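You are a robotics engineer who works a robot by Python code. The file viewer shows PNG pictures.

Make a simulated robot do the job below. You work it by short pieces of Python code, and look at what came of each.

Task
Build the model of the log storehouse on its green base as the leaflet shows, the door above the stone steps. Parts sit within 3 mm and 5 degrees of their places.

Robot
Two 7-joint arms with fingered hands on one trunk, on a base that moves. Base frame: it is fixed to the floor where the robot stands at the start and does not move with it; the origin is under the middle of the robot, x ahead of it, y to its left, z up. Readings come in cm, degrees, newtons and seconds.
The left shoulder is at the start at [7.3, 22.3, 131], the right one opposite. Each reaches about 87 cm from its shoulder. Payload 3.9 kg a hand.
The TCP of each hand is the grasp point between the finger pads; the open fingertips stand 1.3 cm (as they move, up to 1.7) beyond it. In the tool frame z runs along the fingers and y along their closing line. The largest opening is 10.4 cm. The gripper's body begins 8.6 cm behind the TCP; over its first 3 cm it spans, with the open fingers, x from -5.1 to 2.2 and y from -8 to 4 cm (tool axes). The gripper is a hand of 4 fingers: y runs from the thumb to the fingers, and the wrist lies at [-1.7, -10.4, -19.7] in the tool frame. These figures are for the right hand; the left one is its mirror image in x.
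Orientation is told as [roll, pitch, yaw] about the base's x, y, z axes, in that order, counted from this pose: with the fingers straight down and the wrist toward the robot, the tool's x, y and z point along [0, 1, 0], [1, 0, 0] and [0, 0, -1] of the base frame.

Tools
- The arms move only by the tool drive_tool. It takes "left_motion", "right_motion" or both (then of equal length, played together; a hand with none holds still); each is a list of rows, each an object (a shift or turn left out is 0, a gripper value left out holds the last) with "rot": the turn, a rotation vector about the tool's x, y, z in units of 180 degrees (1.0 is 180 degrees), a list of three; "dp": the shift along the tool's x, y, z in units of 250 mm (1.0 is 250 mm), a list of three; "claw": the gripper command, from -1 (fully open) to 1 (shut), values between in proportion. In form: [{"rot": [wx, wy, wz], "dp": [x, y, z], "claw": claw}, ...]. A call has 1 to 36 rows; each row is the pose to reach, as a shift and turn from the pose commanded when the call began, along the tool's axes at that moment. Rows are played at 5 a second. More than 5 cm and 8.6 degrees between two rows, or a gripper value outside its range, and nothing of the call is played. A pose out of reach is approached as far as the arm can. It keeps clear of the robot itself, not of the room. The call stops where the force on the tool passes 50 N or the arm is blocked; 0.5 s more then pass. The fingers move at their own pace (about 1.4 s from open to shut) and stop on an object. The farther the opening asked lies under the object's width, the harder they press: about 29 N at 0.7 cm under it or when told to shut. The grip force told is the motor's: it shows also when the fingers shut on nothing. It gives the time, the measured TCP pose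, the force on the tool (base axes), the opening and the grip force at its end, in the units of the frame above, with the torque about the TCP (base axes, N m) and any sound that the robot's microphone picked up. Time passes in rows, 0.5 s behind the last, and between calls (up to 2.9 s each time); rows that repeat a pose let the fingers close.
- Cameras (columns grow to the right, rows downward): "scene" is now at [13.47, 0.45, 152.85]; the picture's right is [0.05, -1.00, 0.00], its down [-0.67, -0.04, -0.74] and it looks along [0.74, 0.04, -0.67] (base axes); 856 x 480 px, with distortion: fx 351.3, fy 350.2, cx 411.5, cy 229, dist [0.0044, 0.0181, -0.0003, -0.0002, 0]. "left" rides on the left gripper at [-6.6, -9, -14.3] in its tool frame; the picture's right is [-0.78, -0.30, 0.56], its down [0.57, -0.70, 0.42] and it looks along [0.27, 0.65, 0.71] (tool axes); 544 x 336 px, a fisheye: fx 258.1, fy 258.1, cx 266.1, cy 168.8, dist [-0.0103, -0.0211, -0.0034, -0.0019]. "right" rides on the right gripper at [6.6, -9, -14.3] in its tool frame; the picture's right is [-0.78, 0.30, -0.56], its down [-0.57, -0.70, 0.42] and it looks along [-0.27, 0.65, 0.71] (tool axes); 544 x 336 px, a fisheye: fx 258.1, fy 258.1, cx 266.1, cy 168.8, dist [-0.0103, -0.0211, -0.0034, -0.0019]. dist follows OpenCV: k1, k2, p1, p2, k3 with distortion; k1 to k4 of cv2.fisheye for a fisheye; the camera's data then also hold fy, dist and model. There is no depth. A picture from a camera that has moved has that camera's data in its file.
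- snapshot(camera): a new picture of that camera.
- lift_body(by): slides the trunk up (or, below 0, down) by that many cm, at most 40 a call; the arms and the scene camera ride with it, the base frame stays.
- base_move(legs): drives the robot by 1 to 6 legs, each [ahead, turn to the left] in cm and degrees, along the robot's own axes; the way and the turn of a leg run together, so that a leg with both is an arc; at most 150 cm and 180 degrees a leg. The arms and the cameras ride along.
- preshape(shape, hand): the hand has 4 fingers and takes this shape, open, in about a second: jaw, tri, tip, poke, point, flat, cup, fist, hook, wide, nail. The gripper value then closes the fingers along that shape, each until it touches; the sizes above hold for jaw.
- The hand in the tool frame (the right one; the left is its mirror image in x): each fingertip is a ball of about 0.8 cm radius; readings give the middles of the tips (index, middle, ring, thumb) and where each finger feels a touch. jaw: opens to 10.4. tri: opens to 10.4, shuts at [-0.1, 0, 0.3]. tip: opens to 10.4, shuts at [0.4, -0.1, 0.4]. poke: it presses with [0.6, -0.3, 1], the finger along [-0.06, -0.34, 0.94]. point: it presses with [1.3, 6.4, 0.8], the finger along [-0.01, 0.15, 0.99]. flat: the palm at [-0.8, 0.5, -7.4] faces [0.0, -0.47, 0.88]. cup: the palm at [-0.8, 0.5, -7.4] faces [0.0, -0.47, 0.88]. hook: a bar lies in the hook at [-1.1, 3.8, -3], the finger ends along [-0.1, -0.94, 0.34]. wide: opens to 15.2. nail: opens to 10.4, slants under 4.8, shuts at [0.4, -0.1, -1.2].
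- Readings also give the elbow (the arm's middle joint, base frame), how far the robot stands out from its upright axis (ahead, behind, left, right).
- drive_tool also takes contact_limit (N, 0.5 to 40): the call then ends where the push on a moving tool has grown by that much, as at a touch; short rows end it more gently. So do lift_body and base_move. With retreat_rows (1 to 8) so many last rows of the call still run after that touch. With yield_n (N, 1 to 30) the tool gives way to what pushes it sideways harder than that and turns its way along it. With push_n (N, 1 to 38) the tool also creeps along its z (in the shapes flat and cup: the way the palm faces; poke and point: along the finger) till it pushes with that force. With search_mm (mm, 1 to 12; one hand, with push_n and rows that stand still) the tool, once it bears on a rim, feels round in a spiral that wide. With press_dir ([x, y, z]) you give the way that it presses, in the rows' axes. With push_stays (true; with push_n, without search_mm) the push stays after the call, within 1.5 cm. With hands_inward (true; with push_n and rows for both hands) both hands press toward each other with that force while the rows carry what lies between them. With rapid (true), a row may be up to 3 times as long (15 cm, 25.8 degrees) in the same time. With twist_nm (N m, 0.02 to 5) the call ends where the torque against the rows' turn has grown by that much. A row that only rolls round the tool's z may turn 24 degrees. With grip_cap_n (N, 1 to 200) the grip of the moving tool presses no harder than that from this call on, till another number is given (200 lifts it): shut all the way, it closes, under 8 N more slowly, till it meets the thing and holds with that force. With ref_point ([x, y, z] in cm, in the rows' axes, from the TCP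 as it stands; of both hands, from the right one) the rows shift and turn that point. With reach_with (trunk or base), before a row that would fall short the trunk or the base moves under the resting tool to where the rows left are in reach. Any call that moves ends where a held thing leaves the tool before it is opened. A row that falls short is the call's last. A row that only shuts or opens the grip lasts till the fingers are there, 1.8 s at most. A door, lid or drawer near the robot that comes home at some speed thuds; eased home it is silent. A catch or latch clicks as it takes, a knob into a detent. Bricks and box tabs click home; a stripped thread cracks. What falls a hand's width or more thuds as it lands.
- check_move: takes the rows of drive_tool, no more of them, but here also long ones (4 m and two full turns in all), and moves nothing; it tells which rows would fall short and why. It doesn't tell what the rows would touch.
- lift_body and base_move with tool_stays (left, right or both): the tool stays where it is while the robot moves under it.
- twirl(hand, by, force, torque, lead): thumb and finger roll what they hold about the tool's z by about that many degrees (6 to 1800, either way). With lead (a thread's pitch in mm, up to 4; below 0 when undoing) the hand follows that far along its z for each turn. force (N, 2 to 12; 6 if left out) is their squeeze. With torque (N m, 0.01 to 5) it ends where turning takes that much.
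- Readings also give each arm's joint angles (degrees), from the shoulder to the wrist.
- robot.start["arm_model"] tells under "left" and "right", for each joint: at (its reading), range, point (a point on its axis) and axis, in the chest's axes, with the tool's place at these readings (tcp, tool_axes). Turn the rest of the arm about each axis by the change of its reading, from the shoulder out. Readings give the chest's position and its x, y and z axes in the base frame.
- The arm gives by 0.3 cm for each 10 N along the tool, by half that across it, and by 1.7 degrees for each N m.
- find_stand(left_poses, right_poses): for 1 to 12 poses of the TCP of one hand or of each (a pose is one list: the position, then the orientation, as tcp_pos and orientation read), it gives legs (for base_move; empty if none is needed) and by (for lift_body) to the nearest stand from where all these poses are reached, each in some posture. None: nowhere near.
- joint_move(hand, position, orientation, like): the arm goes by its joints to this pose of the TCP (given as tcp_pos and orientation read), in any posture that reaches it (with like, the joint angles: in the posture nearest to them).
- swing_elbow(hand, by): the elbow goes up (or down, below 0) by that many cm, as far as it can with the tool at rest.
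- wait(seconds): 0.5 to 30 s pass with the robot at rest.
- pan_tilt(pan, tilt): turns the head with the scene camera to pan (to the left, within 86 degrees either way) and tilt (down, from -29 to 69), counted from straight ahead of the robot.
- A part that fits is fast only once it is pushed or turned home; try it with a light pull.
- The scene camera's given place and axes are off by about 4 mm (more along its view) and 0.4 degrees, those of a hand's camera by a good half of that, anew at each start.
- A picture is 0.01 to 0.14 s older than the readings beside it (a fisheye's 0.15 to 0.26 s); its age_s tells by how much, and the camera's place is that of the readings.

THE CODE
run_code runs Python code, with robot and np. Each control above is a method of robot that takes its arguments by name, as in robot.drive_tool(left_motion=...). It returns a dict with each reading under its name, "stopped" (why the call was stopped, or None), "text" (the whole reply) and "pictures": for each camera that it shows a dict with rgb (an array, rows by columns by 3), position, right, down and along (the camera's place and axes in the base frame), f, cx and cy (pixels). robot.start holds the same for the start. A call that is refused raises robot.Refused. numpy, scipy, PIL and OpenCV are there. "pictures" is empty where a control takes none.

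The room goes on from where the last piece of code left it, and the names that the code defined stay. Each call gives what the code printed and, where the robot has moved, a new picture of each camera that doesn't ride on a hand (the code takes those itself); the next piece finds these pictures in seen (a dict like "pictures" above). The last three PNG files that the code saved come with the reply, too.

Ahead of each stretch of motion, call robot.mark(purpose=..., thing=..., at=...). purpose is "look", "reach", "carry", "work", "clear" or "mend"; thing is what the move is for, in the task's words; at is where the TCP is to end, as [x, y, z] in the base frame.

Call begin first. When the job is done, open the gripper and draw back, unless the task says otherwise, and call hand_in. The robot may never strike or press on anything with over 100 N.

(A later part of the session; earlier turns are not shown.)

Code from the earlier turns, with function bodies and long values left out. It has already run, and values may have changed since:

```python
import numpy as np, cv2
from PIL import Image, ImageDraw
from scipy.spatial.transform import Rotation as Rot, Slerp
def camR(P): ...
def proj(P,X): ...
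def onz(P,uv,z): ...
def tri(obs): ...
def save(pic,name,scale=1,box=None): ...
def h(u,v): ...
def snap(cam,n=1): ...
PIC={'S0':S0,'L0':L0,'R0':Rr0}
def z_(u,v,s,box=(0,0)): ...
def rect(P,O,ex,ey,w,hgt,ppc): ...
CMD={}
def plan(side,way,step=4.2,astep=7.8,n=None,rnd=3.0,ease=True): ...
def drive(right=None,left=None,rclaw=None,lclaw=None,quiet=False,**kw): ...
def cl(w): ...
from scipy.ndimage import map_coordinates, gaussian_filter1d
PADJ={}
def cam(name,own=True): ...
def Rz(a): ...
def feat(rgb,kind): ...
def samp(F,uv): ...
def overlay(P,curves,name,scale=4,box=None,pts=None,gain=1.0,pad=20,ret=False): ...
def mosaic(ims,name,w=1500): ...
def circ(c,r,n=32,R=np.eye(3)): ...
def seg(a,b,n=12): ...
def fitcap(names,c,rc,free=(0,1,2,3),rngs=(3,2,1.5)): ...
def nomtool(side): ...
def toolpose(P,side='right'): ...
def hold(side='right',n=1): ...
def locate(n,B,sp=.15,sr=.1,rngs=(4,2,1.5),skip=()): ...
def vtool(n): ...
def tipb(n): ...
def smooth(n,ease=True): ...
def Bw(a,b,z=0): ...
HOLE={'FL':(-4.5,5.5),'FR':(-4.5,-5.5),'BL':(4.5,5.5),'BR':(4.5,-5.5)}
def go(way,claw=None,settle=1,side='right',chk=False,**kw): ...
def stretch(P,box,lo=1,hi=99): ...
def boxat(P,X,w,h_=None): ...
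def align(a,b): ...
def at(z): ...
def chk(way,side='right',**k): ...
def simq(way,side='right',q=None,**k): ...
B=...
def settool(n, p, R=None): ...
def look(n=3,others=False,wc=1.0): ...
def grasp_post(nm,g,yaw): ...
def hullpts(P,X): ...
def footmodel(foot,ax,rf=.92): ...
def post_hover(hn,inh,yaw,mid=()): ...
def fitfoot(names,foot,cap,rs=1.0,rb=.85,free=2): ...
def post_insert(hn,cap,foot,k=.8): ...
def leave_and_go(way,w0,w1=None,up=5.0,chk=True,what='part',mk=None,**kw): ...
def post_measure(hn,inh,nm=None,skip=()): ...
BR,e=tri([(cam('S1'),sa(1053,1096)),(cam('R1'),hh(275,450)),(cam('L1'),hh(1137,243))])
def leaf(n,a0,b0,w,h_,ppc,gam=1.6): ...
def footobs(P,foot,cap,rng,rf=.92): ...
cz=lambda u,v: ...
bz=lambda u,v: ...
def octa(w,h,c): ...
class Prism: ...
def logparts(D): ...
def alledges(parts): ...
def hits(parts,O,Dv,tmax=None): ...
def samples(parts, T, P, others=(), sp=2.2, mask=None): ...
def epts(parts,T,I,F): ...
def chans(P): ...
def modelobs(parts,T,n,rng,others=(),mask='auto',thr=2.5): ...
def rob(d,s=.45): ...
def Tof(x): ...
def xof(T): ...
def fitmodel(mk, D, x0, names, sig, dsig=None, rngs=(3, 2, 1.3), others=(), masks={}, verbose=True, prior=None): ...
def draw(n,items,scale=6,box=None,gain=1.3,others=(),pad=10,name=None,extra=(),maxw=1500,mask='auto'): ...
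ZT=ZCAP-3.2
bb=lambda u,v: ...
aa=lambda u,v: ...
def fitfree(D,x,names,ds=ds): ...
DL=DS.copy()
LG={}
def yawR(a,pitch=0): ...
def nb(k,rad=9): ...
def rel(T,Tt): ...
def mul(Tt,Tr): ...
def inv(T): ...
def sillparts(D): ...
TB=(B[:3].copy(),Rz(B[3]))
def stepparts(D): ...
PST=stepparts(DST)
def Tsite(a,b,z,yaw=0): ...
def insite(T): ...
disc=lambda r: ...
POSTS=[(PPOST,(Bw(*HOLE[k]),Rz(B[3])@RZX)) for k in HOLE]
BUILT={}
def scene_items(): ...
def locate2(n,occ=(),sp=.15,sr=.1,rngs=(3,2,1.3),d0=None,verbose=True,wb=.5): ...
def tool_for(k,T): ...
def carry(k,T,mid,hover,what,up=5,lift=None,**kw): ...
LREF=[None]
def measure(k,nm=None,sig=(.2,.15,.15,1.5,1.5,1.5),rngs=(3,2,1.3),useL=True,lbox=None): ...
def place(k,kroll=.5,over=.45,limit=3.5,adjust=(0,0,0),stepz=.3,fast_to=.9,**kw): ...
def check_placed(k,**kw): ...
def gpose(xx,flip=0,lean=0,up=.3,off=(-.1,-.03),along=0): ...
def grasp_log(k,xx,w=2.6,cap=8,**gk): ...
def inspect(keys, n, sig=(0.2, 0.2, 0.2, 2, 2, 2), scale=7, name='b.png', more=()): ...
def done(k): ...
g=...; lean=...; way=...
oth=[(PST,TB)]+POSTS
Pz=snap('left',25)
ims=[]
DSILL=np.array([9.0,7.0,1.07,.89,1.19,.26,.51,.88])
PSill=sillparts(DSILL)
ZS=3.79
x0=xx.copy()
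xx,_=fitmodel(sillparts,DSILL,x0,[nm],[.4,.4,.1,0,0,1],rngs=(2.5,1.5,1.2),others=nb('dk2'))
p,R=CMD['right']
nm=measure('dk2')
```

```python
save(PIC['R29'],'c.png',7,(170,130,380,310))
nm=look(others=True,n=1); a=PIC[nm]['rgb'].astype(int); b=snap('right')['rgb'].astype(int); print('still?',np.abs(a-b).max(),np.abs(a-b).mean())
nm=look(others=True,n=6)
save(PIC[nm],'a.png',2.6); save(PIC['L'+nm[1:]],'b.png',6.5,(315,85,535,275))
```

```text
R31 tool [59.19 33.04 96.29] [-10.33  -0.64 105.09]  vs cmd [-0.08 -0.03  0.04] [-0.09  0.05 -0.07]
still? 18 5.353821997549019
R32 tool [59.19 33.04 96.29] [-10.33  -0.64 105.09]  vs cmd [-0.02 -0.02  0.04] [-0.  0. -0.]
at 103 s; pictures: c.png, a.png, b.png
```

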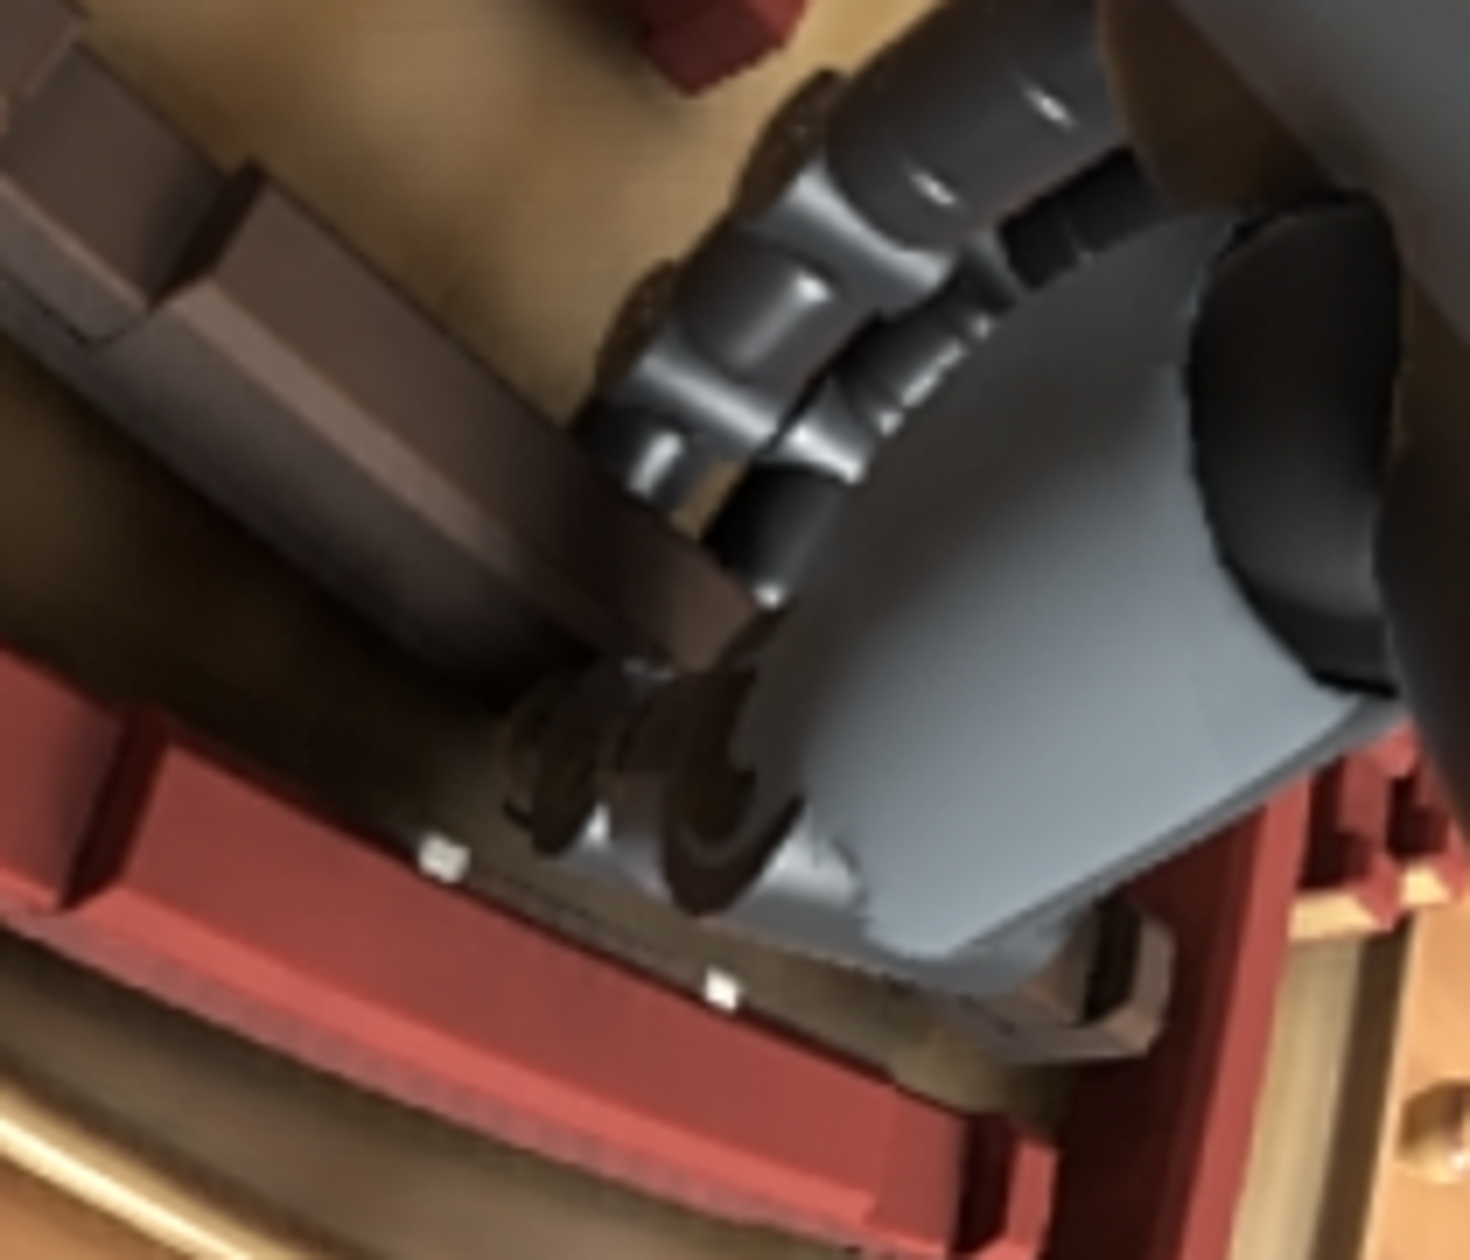

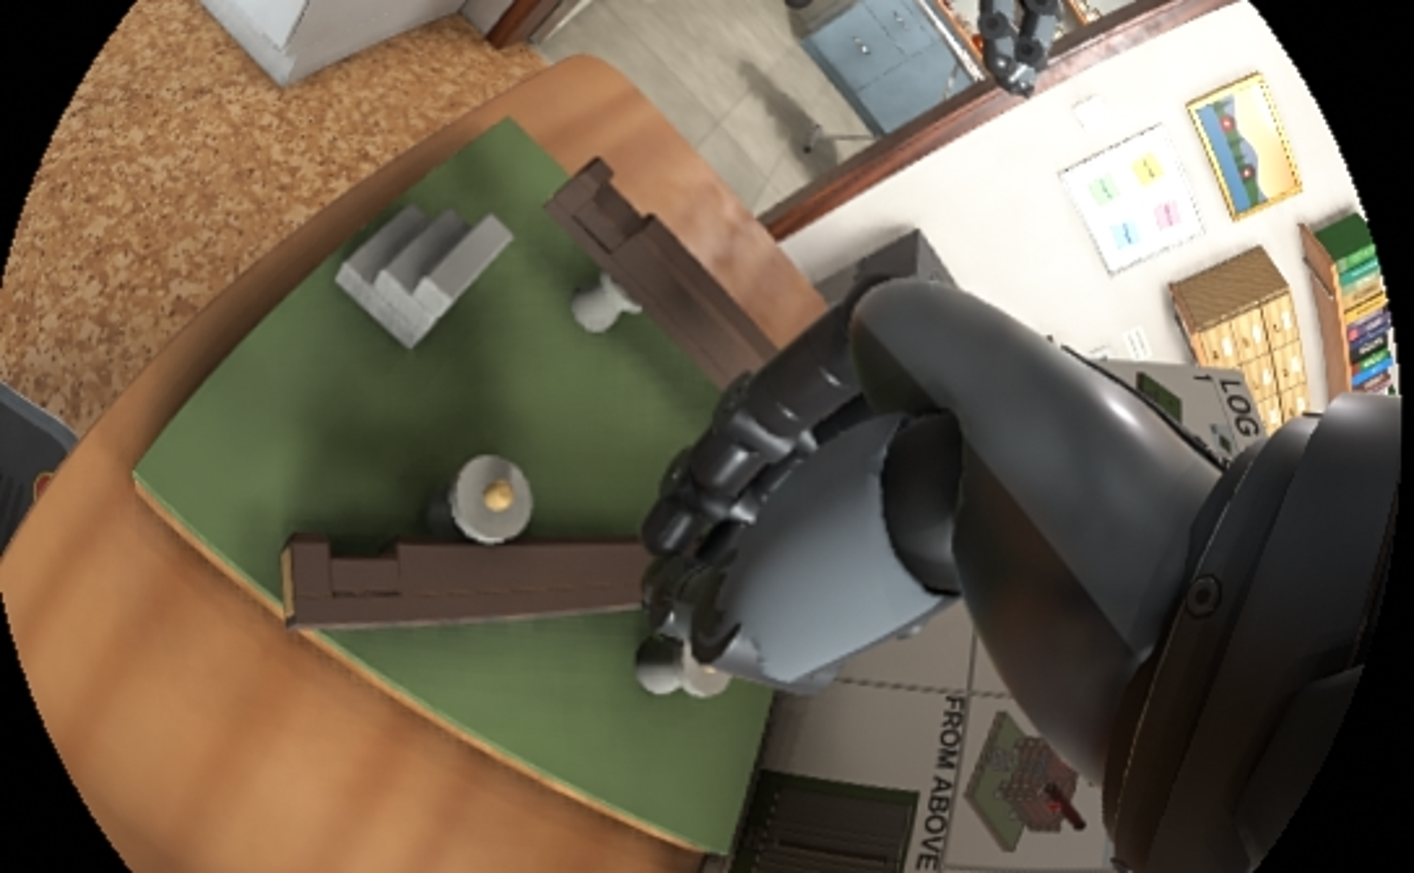

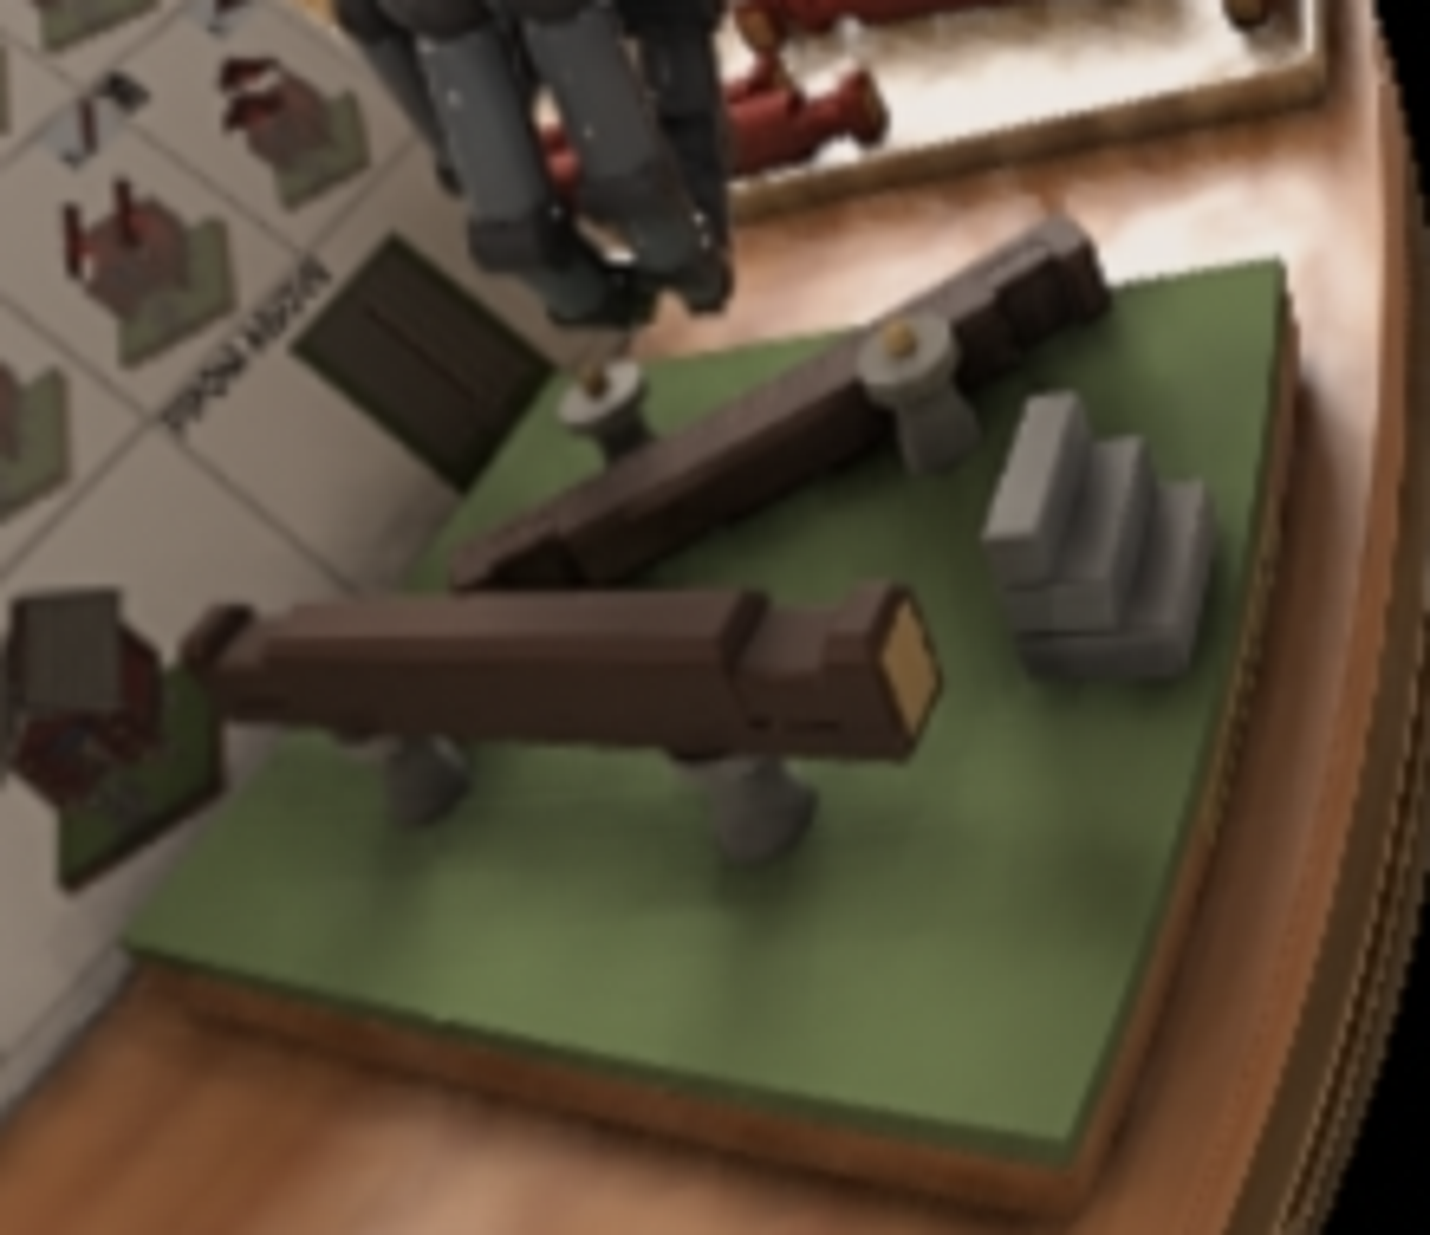

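```python
n2='L'+nm[1:]; n3='S'+nm[1:]; nmF=nm
lz=lambda u,v:z_(u,v,6.5,(315,85))
e1=onz(cam(nm),z_(296,580,2.6),B[2]+1.78); e2=onz(cam('L30'),lz(470,565),B[2]+1.78); print(e1,e2,np.linalg.norm(e1-e2))
d=(e2-e1)/np.linalg.norm(e2-e1); x0=np.r_[(e1+9*d)[:2],B[2]+.89,-90,0,np.degrees(np.arctan2(d[1],d[0]))]; print(x0)
locate2(nm,[(PSill,Tof(x0))])
Pl=cam(LREF[0],True); P0=cam(n2,False); M=camR(P0); PADJ[n2]=np.r_[M@(Pl['position']-P0['position']),np.degrees(Rot.from_matrix(M@camR(Pl).T).as_rotvec())]
locate2(n2,[(PSill,Tof(x0))],sp=.06,sr=.06,rngs=(2,1.3)); LREF[0]=n2; CMD['right']=vtool(nm)
xF,_=fitmodel(sillparts,DSILL,x0,[nm,n2],[.5,.5,.1,1,.3,4],rngs=(6,4,2.5,1.5,1.2),others=scene_items())
print('site',insite(Tof(xF)).round(2))
its=[(PSill,Tof(xF))]+scene_items()
mosaic([draw(nm,its,3.2,box=(70,50,340,290),gain=1.5),draw(n2,its,4,box=(345,100,515,230),gain=1.6)],'a.png',1600)
# side outline of the hand, in the tool frame
def sideview(nL,nR,xp):
    p,R=vtool(nR); return rect(cam(nL),p+R@np.array([xp,9,-13.]),-R[:,1],R[:,2],18,16,38)
ims=[]
for nL,nR in (('L17','R17'),('L7','R7')):
    im=Image.fromarray((255*(sideview(nL,nR,.8)/255.)**(1/1.7)).astype(np.uint8)); Dr=ImageDraw.Draw(im,'RGBA')
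    for y in range(-8,9,2): Dr.line([((9-y)*38,0),((9-y)*38,im.height)],fill=(0,255,255,90)); Dr.text(((9-y)*38,2),str(y),fill=(255,255,0))
    for z in range(-12,3,2): Dr.line([(0,(z+13)*38),(im.width,(z+13)*38)],fill=(0,255,255,90)); Dr.text((2,(z+13)*38),str(z),fill=(255,255,0))
    ims.append(im)
mosaic(ims,'b.png')
```

```text
[53.03256227 26.20781083 92.16020169] [63.70233757 40.02329786 92.16020169] 17.455995725776088
[ 58.53370808  33.33082949  91.27020169 -90.           0.          52.32089703]
R32 loc shift [ 0.1  -0.01 -0.01] rot [ 0.01 -0.04  0.06] sd [0.03 0.02 0.02] n 51 447 rms 0.44
L32 loc shift [ 0.01  0.01 -0.01] rot [-0.02  0.   -0.02] sd [0.03 0.03 0.04] n 21 401 rms 0.39
fit [ 58.53  33.31  91.29 -91.03  -0.08  52.34] sd [0.01 0.01 0.01 0.29 0.12 0.07]  n [250, 200] rms 0.48
site [ -0.65  -5.17   0.91 -91.03  -0.08  36.84]
at 103 s; pictures: a.png, b.png
```

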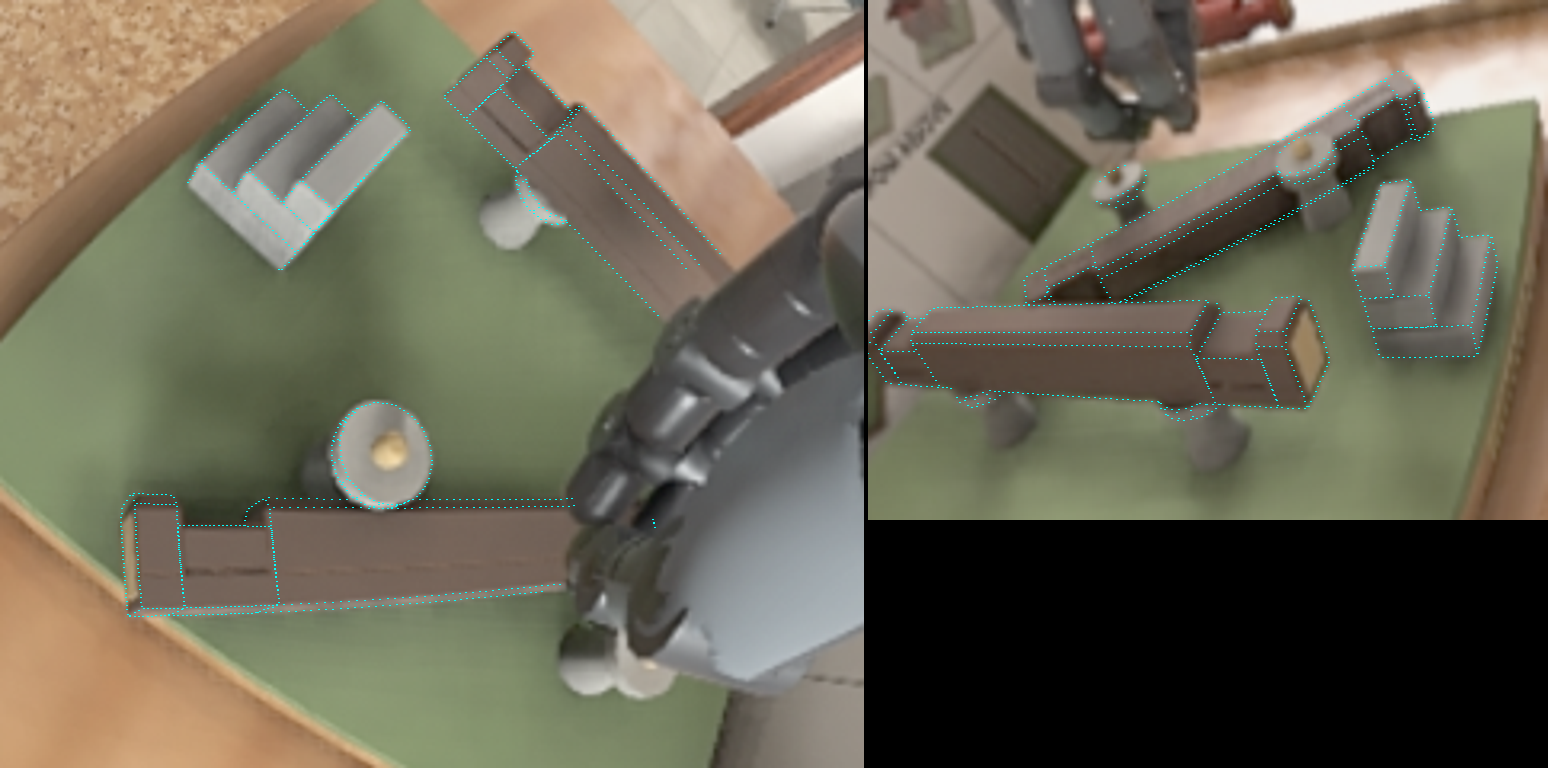

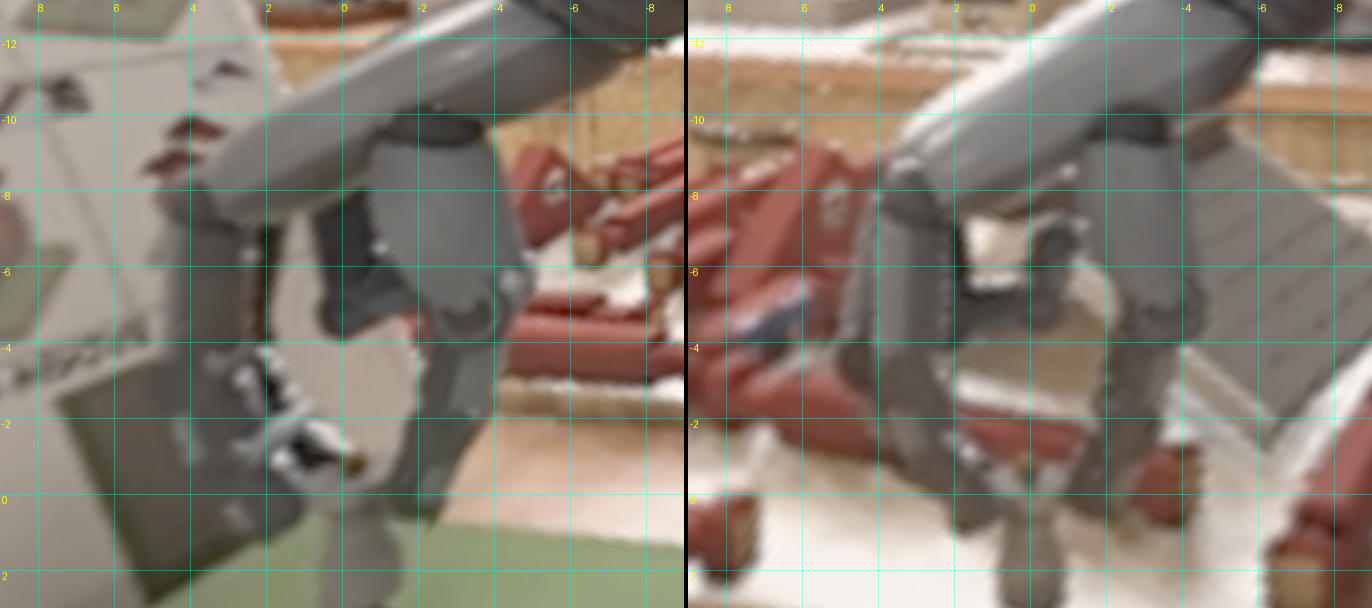

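```python
def lying(c,phi,th=0,lift=0):
    # sill on its side at site c, heading phi, rolled by th about its lower bottom edge
    Rh=Rz(B[3]+phi); c0=Bw(c[0],c[1],.89+lift); piv=c0+Rh@[0,-1.19,-.89]; Rr=Rh@Rot.from_euler('x',th,degrees=True).as_matrix()@Rh.T
    return piv+Rr@(c0-piv), Rr@Rh@Rot.from_euler('x',-90,degrees=True).as_matrix()
sF=insite(Tof(xF)); c0=sF[:2]; ph0=sF[5]; T0=lying(c0,ph0)
Rg=yawR(B[3]+ph0-90); pg=T0[0]+Rz(B[3]+ph0)@[-7.0,-.34,.15]-Rg@[0,-.03,.33]
inhF=rel(T0,(pg,Rg)); tf=lambda T:mul(T,inv(inhF))
C1=np.array([-1.53,-6.74]); PH=62
tv=lambda ph:np.array([-np.sin(np.radians(ph)),np.cos(np.radians(ph))])
cA=c0-.55*tv(ph0)
drag=[(cA,ph0+1,0,.05)]+[(cA+(C1-cA)*t,ph0+1+(PH-ph0-1)*t,0,.1) for t in np.linspace(0,1,6)[1:]]
roll=[(C1,PH,th,.12) for th in np.linspace(0,65,12)[1:]]
for c,ph,th,l in drag: print(np.round(c,2),round(ph),'FR across',round((np.array([-4.5,-5.5])-c)@tv(ph),2),'BR across',round((np.array([4.5,-5.5])-c)@tv(ph),2))
p,R=CMD['right']
wayA=[(p+[-.5,-2,1.5],yawR(60)),(pg+[0,0,5.5],yawR(-15)),(pg+[0,0,4],Rg)]
wayB=[(pg,Rg)]+[tf(lying(*d)) for d in drag[1::2]+roll[1::3]]
print(simq(wayA+wayB,rnd=1)[::2].round(0)); print(chk(wayA+wayB,rnd=1))
pe,Re=tf(lying(*roll[-1])); print('knuckles z',[(pe+Re@[0,y,z])[2].round(2) for y,z in ((4.6,-3.5),(3.9,-1.5),(3.2,-.5),(4.4,-8))],'wrist',pe+Re@[-1.7,-10.4,-19.7],'cam',pe+Re@[6.6,-9,-14.3])
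print('table z',tri([(cam('L19'),z_(641,694,4,(320,100))),(cam('R21'),h(147,205))])[0], BR)
```

```text
[-0.33 -5.61] 38 FR across 2.65 BR across -2.87
[-0.57 -5.84] 43 FR across 2.92 BR across -3.18
[-0.81 -6.06] 48 FR across 3.1 BR across -3.53
[-1.05 -6.29] 52 FR across 3.22 BR across -3.91
[-1.29 -6.51] 57 FR across 3.25 BR across -4.31
[-1.53 -6.74] 62 FR across 3.2 BR across -4.74
[[  27.   27.  -57.  103.   32.  -54.   -7.    0.   56.  -13.  116.]
 [  21.   24.  -54.  105.   20.  -58.    7.    0.   53.  -13.  114.]
 [  16.   20.  -52.  106.   10.  -64.   21.    0.   50.  -13.  113.]
 [  12.   15.  -50.  106.   -0.  -70.   33.    0.   47.  -12.  112.]
 [   9.   10.  -51.  104.  -14.  -76.   47.    0.   44.  -11.  111.]
 [   6.    5.  -52.  101.  -24.  -83.   60.    0.   42.  -10.  110.]
 [   5.   -1.  -53.   97.  -33.  -90.   73.    0.   40.   -8.  110.]
 [   4.   -7.  -52.   92.  -39.  -97.   84.    0.   38.   -6.  111.]
 [   4.  -12.  -50.   86.  -43. -104.   96.    0.   36.   -4.  111.]
 [   6.  -19.  -45.   77.  -44. -109.  109.    0.   35.   -1.  113.]
 [   4.  -15.  -46.   75.  -42. -102.  109.    0.   36.   -3.  112.]
 [   1.   -6.  -49.   85.  -40.  -95.   96.    0.   37.   -7.  110.]
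 [   1.   -6.  -42.   91.  -28.  -94.   85.    0.   37.   -7.  110.]
 [   3.   -9.  -31.   92.  -14.  -97.   76.    0.   38.   -5.  111.]
 [   8.  -11.  -20.   89.   -1. -102.   69.    0.   40.   -4.  111.]
 [  15.  -11.   -9.   80.   12. -106.   65.    0.   42.   -2.  112.]
 [  18.  -11.   -5.   76.   17. -108.   63.    0.   44.   -1.  113.]]
every row is in reach
right fingertips at the last pose, as now bent (base frame): [[58.6, 24.9, 90.9], [58.3, 23.2, 90.8], [62.5, 20.3, 94.9], [57.9, 24.4, 92.6]]
knuckles z [np.float64(89.13), np.float64(88.92), np.float64(89.13), np.float64(91.22)] wrist [ 71.39471161  19.70909938 109.57354183] cam [ 68.99122985  28.7436935  106.02257232]
table z [41.9676157  45.98605156 88.9532883 ] [74.03246746 23.55206943 88.26878674]
at 103 s; pictures: scene
```

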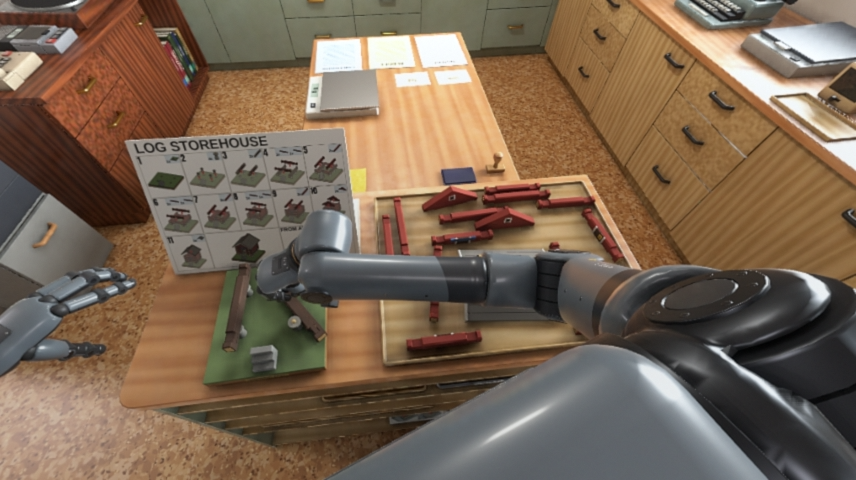

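```python
P=cam('R7'); 
for a in (-10,-6,-2,2,6):
    zs=np.arange(.5,-3,-.05); u=proj(P,np.array([Bw(a,-10.99,z) for z in zs])); Lm=samp(feat(P['rgb'],'lum'),u); g=np.gradient(gaussian_filter1d(Lm,2)); k=np.where(zs<-1)[0]; print(a,zs[k[np.argmin(g[k])]].round(2),end=' | ')
robot.mark(purpose='mend',thing='fallen second sill log: pinch its front end',at=pg.round(1).tolist())
r=go(wayA,claw=cl(3.0),rnd=1.5,chk=True)
nm=look(others=True,n=6); locate2(nm,[(PSill,T0)]); CMD['right']=vtool(nm)
xF2,_=fitmodel(sillparts,DSILL,xF,[nm],[.2,.2,.03,.3,.1,1],rngs=(2.5,1.5,1.2),others=scene_items()); print(insite(Tof(xF2)).round(2))
draw(nm,[(PSill,Tof(xF2))]+scene_items(),3.6,box=(20,20,400,336),gain=1.5,name='a.png')
```

```text
-10 -1.95 | -6 -2.0 | -2 -2.0 | 2 -1.95 | 6 -2.0 | t 103.2 stop stopped in row 1 (right hand): the held thing left the tool; the commanded pose is now the measured one | right [59.15, 33.06, 96.23] [-10.3, -0.7, 105.0] F [0.4, 0.2, -0.4] T [0.01, -0.03, 0.03] w 0.0 f 8.0
   q [27.8, 27.9, -57.5, 103.0, 34.0, -53.5, -10.1] elbow [56.73, -12.72, 116.52] tips [[0.71, 0.52, 0.44], [-1.08, 0.36, 0.34], [-3.05, -0.67, -5.61], [0.01, -0.51, 0.19]] chest z 138.97
   > right joints allow a turn about the tool's z of: [80.0, -190.0]
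   > stopped in row 1 (right hand): the held thing left the tool; the commanded pose is now the measured one
   meas-cmd [4.61 5.52 0.48] [-10.75  -8.26 142.11]
   (synced)
R33 tool [59.17 33.1  96.27] [-10.31  -0.66 105.09]  vs cmd [0.02 0.04 0.04] [-0.04 -0.02  0.09]
R33 loc shift [ 0.14 -0.03 -0.03] rot [ 0.07 -0.03  0.05] sd [0.03 0.02 0.02] n 51 447 rms 0.43
fit [ 58.52  33.31  91.25 -91.16  -0.12  52.36] sd [0.01 0.01 0.03 0.22 0.1  0.08]  n [255] rms 0.48
[ -0.67  -5.17   0.87 -91.16  -0.12  36.86]
at 103 s; pictures: scene, a.png
```

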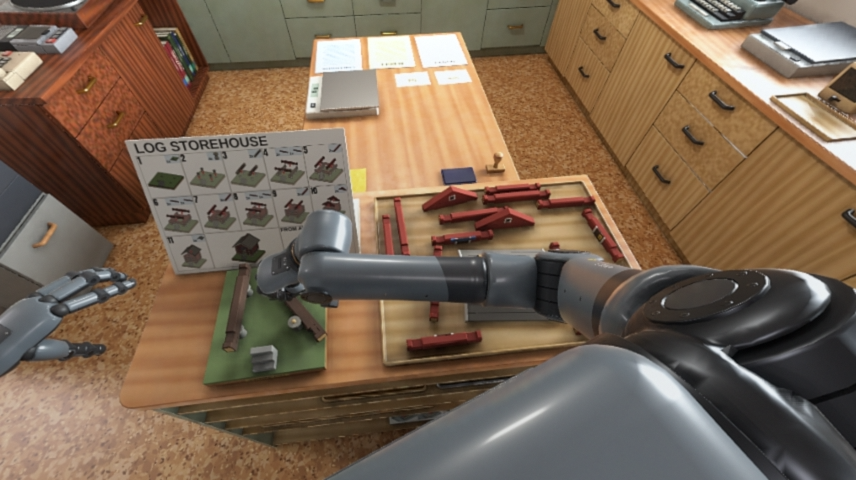

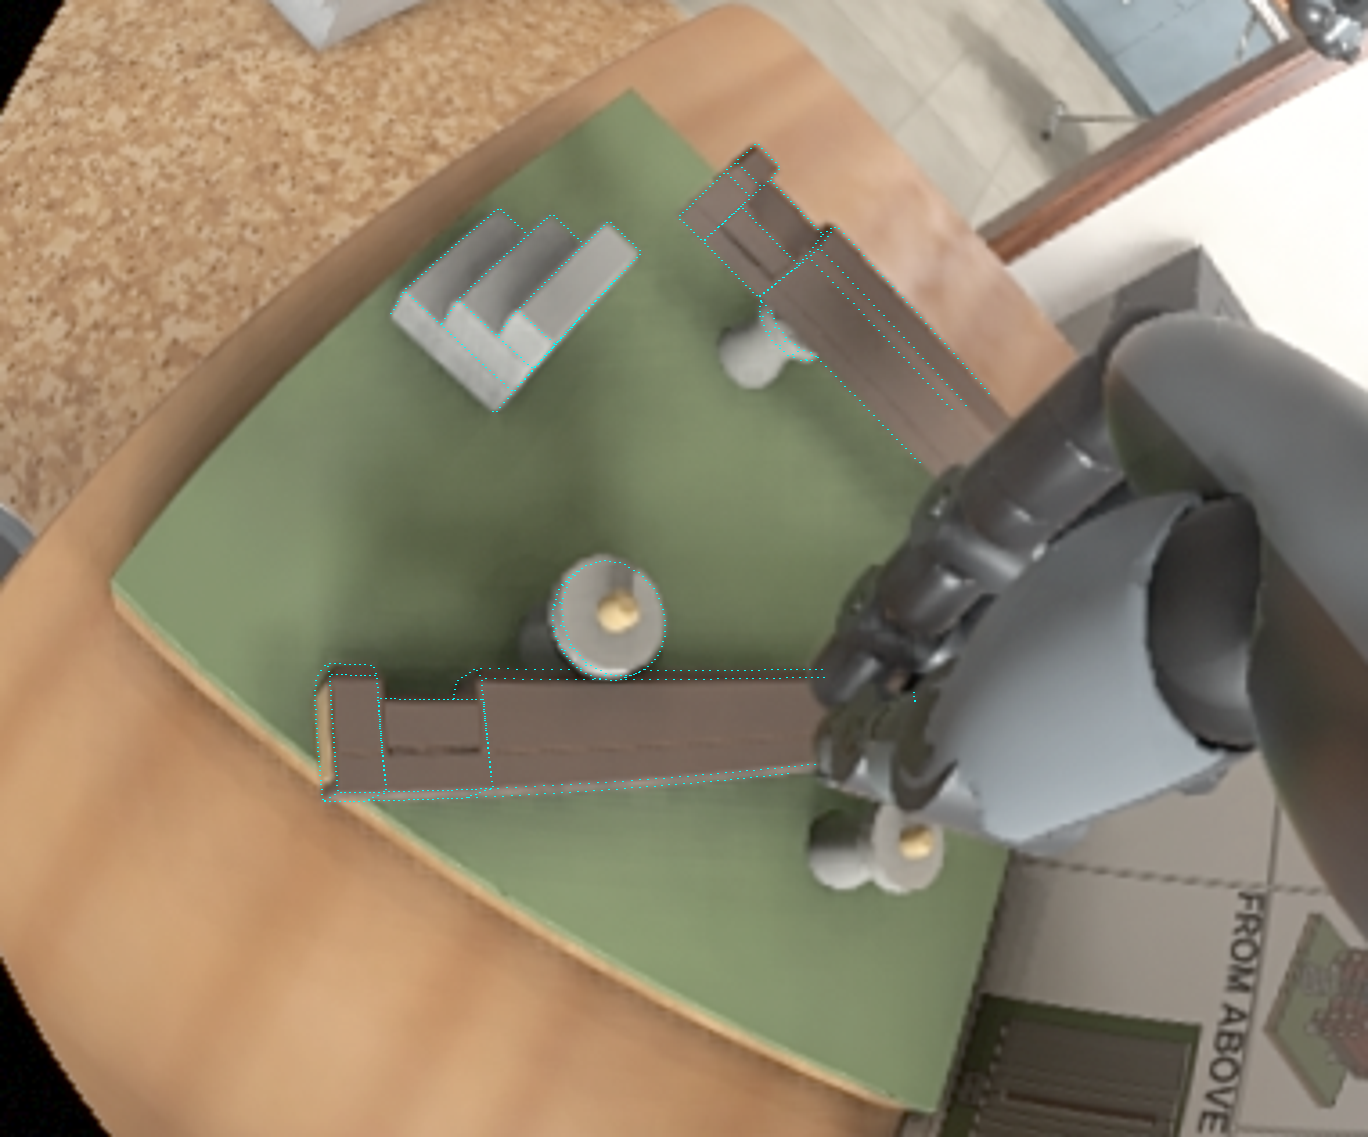

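```python
r=go(wayA,claw=cl(3.0),rnd=1.5,chk=True)
nm=look(others=True,n=6); locate2(nm,[(PSill,T0)]); CMD['right']=vtool(nm)
xF2,_=fitmodel(sillparts,DSILL,xF,[nm],[.2,.2,.03,.3,.1,1],rngs=(2.5,1.5,1.2),others=scene_items()); print(insite(Tof(xF2)).round(2))
draw(nm,[(PSill,Tof(xF2))]+scene_items(),3.6,box=(20,20,400,336),gain=1.5,name='a.png')
```

```text
t 109.2 stop None | right [54.38, 27.53, 95.82] [0.0, 0.1, -37.8] F [-0.2, 0.4, 0.3] T [0.01, 0.02, -0.03] w 2.9 f 0.1
   q [55.2, 13.5, -87.9, 93.9, 44.6, -114.7, 164.6] elbow [59.08, 1.16, 122.72] tips [[1.0, 2.27, 0.41], [-1.15, 2.33, 0.47], [-2.96, -0.68, -5.36], [0.03, -2.41, 0.27]] chest z 138.9
   > right joints allow a turn about the tool's z of: [0.0, -350.0]
   meas-cmd [-0.16 -0.01  0.07] [ 0.06  0.08 -0.14]
R34 tool [54.42 27.58 95.81] [  0.05   0.2  -37.87]  vs cmd [-0.12  0.04  0.06] [ 0.16  0.13 -0.2 ]
R34 loc shift [-0.17  0.18 -0.07] rot [ 0.02 -0.07  0.06] sd [0.02 0.02 0.02] n 42 554 rms 0.46
fit [ 58.54  33.29  91.27 -90.62  -0.07  52.23] sd [0.02 0.01 0.02 0.27 0.1  0.08]  n [328] rms 0.47
[ -0.65  -5.2    0.89 -90.62  -0.07  36.73]
at 109 s; pictures: scene, a.png
```

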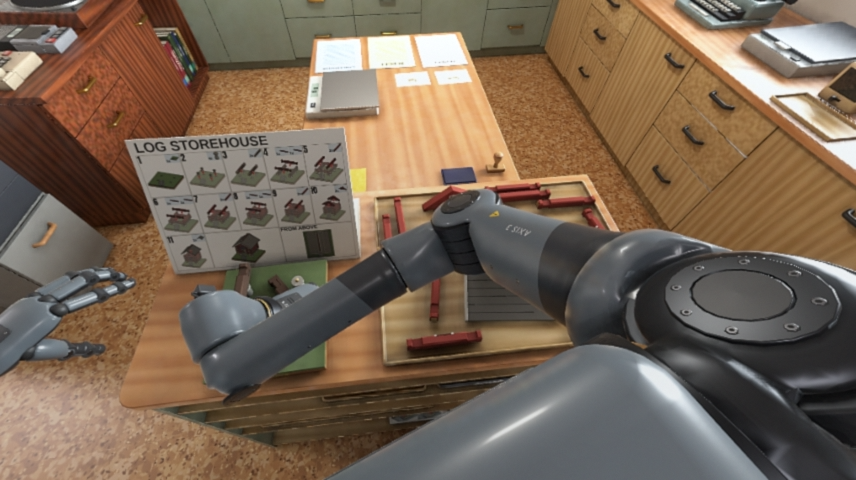

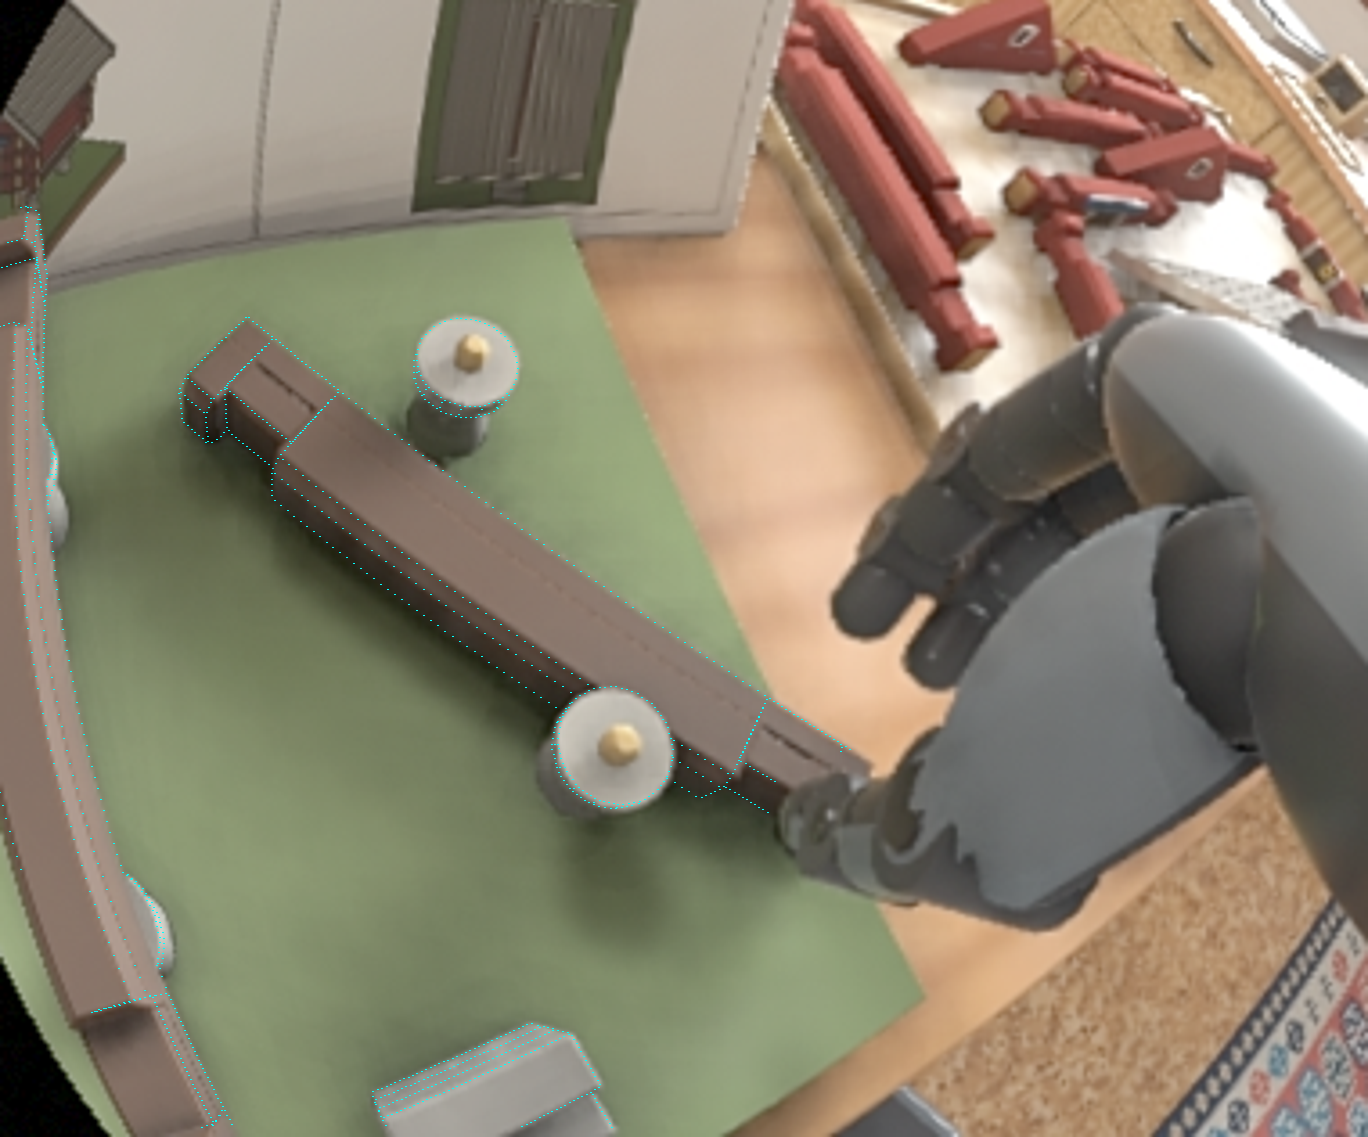

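```python
print(chk(wayB,rnd=.5)); print(simq(wayB,rnd=.5)[::2].round(0))
t=chk(wayB,rnd=.5); assert 'every row' in t
# the camera sees held things about 0.1 cm toward the fingers of where the tips feel them
pg2=pg-Rg@[0,.1,0]
ps,_=plan('right',[(pg2+[0,0,2.2],Rg),(pg2,Rg)],step=1.4,rnd=.6)
r=drive(right=ps+[ps[-1]]*3,rclaw=[cl(3.0)]*len(ps)+[1,1,1],grip_cap_n=10,contact_limit=5)
nm=look(others=True,n=6); locate2(nm,[(PSill,T0)]); CMD['right']=vtool(nm)
xF2,_=fitmodel(sillparts,DSILL,xF,[nm],[.3,.3,.03,1,.1,2],rngs=(4,2.5,1.5,1.2),others=scene_items()); print(insite(Tof(xF2)).round(2))
inhF=rel(Tof(xF2),vtool(nm)); print(inhF[0])
draw(nm,[(PSill,Tof(xF2))]+scene_items(),4,box=(20,20,380,336),gain=1.5,name='a.png'); save(PIC['L'+nm[1:]],'b.png',6,(345,70,544,230))
```

```text
every row is in reach
right fingertips at the last pose, as now bent (base frame): [[59.5, 24.8, 89.7], [59.1, 22.8, 89.7], [62.6, 20.1, 94.9], [57.5, 24.3, 94.0]]
[[  55.   12.  -90.   91.   44. -112.  165.    0.   59.    1.  122.]
 [  55.   17.  -96.   95.   39. -105.  158.    0.   60.   -0.  123.]
 [  58.   24. -102.  103.   33.  -98.  150.    0.   62.   -3.  125.]
 [  57.   33.  -95.  106.   40.  -86.  142.    0.   64.   -7.  126.]
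 [  55.   39.  -89.  106.   51.  -75.  131.    0.   65.  -10.  127.]
 [  52.   42.  -83.  101.   66.  -68.  117.    0.   65.  -11.  127.]
 [  49.   41.  -76.   92.   84.  -66.  100.    0.   64.  -12.  125.]
 [  48.   39.  -73.   87.   90.  -67.   93.    0.   64.  -11.  125.]]
t 113.0 stop None | right [54.57, 27.37, 91.88] [0.1, 0.0, -37.2] F [0.7, -0.5, 0.3] T [-0.02, 0.05, 0.0] w 1.33 f 9.7
   q [53.2, 11.4, -91.2, 87.8, 42.0, -109.7, 163.5] elbow [57.48, 1.19, 121.46] tips [[0.74, 1.44, 0.39], [-1.08, 1.49, 0.34], [-3.06, -0.7, -6.11], [0.0, -1.54, 0.28]] chest z 138.9
   > left_mean force: [-0.07, -0.29, 0.31]
   > right_mean force: [0.13, 0.05, -0.26]
   > right_touch: [[0.84, 0.9, 0.41], [-1.09, 0.92, 0.48], -, [0.02, -0.8, 0.34]]
   > right joints allow a turn about the tool's z of: [10.0, -360.0]
   meas-cmd [ 0.11 -0.23  0.13] [ 0.08 -0.06  0.46]
R35 tool [54.51 27.45 91.93] [ -0.01   0.   -37.25]  vs cmd [ 0.04 -0.15  0.18] [-0.01  0.01  0.41]
R35 loc shift [-0.11  0.05 -0.02] rot [-0.   -0.12  0.06] sd [0.02 0.02 0.01] n 38 425 rms 0.52
fit [ 58.69  33.2   91.27 -86.65  -0.07  52.56] sd [0.02 0.01 0.02 0.39 0.1  0.08]  n [331] rms 0.49
[ -0.53  -5.33   0.89 -86.65  -0.07  37.06]
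[ 7.07901462 -0.04744675  0.56805872]
at 113 s; pictures: scene, a.png, b.png
```

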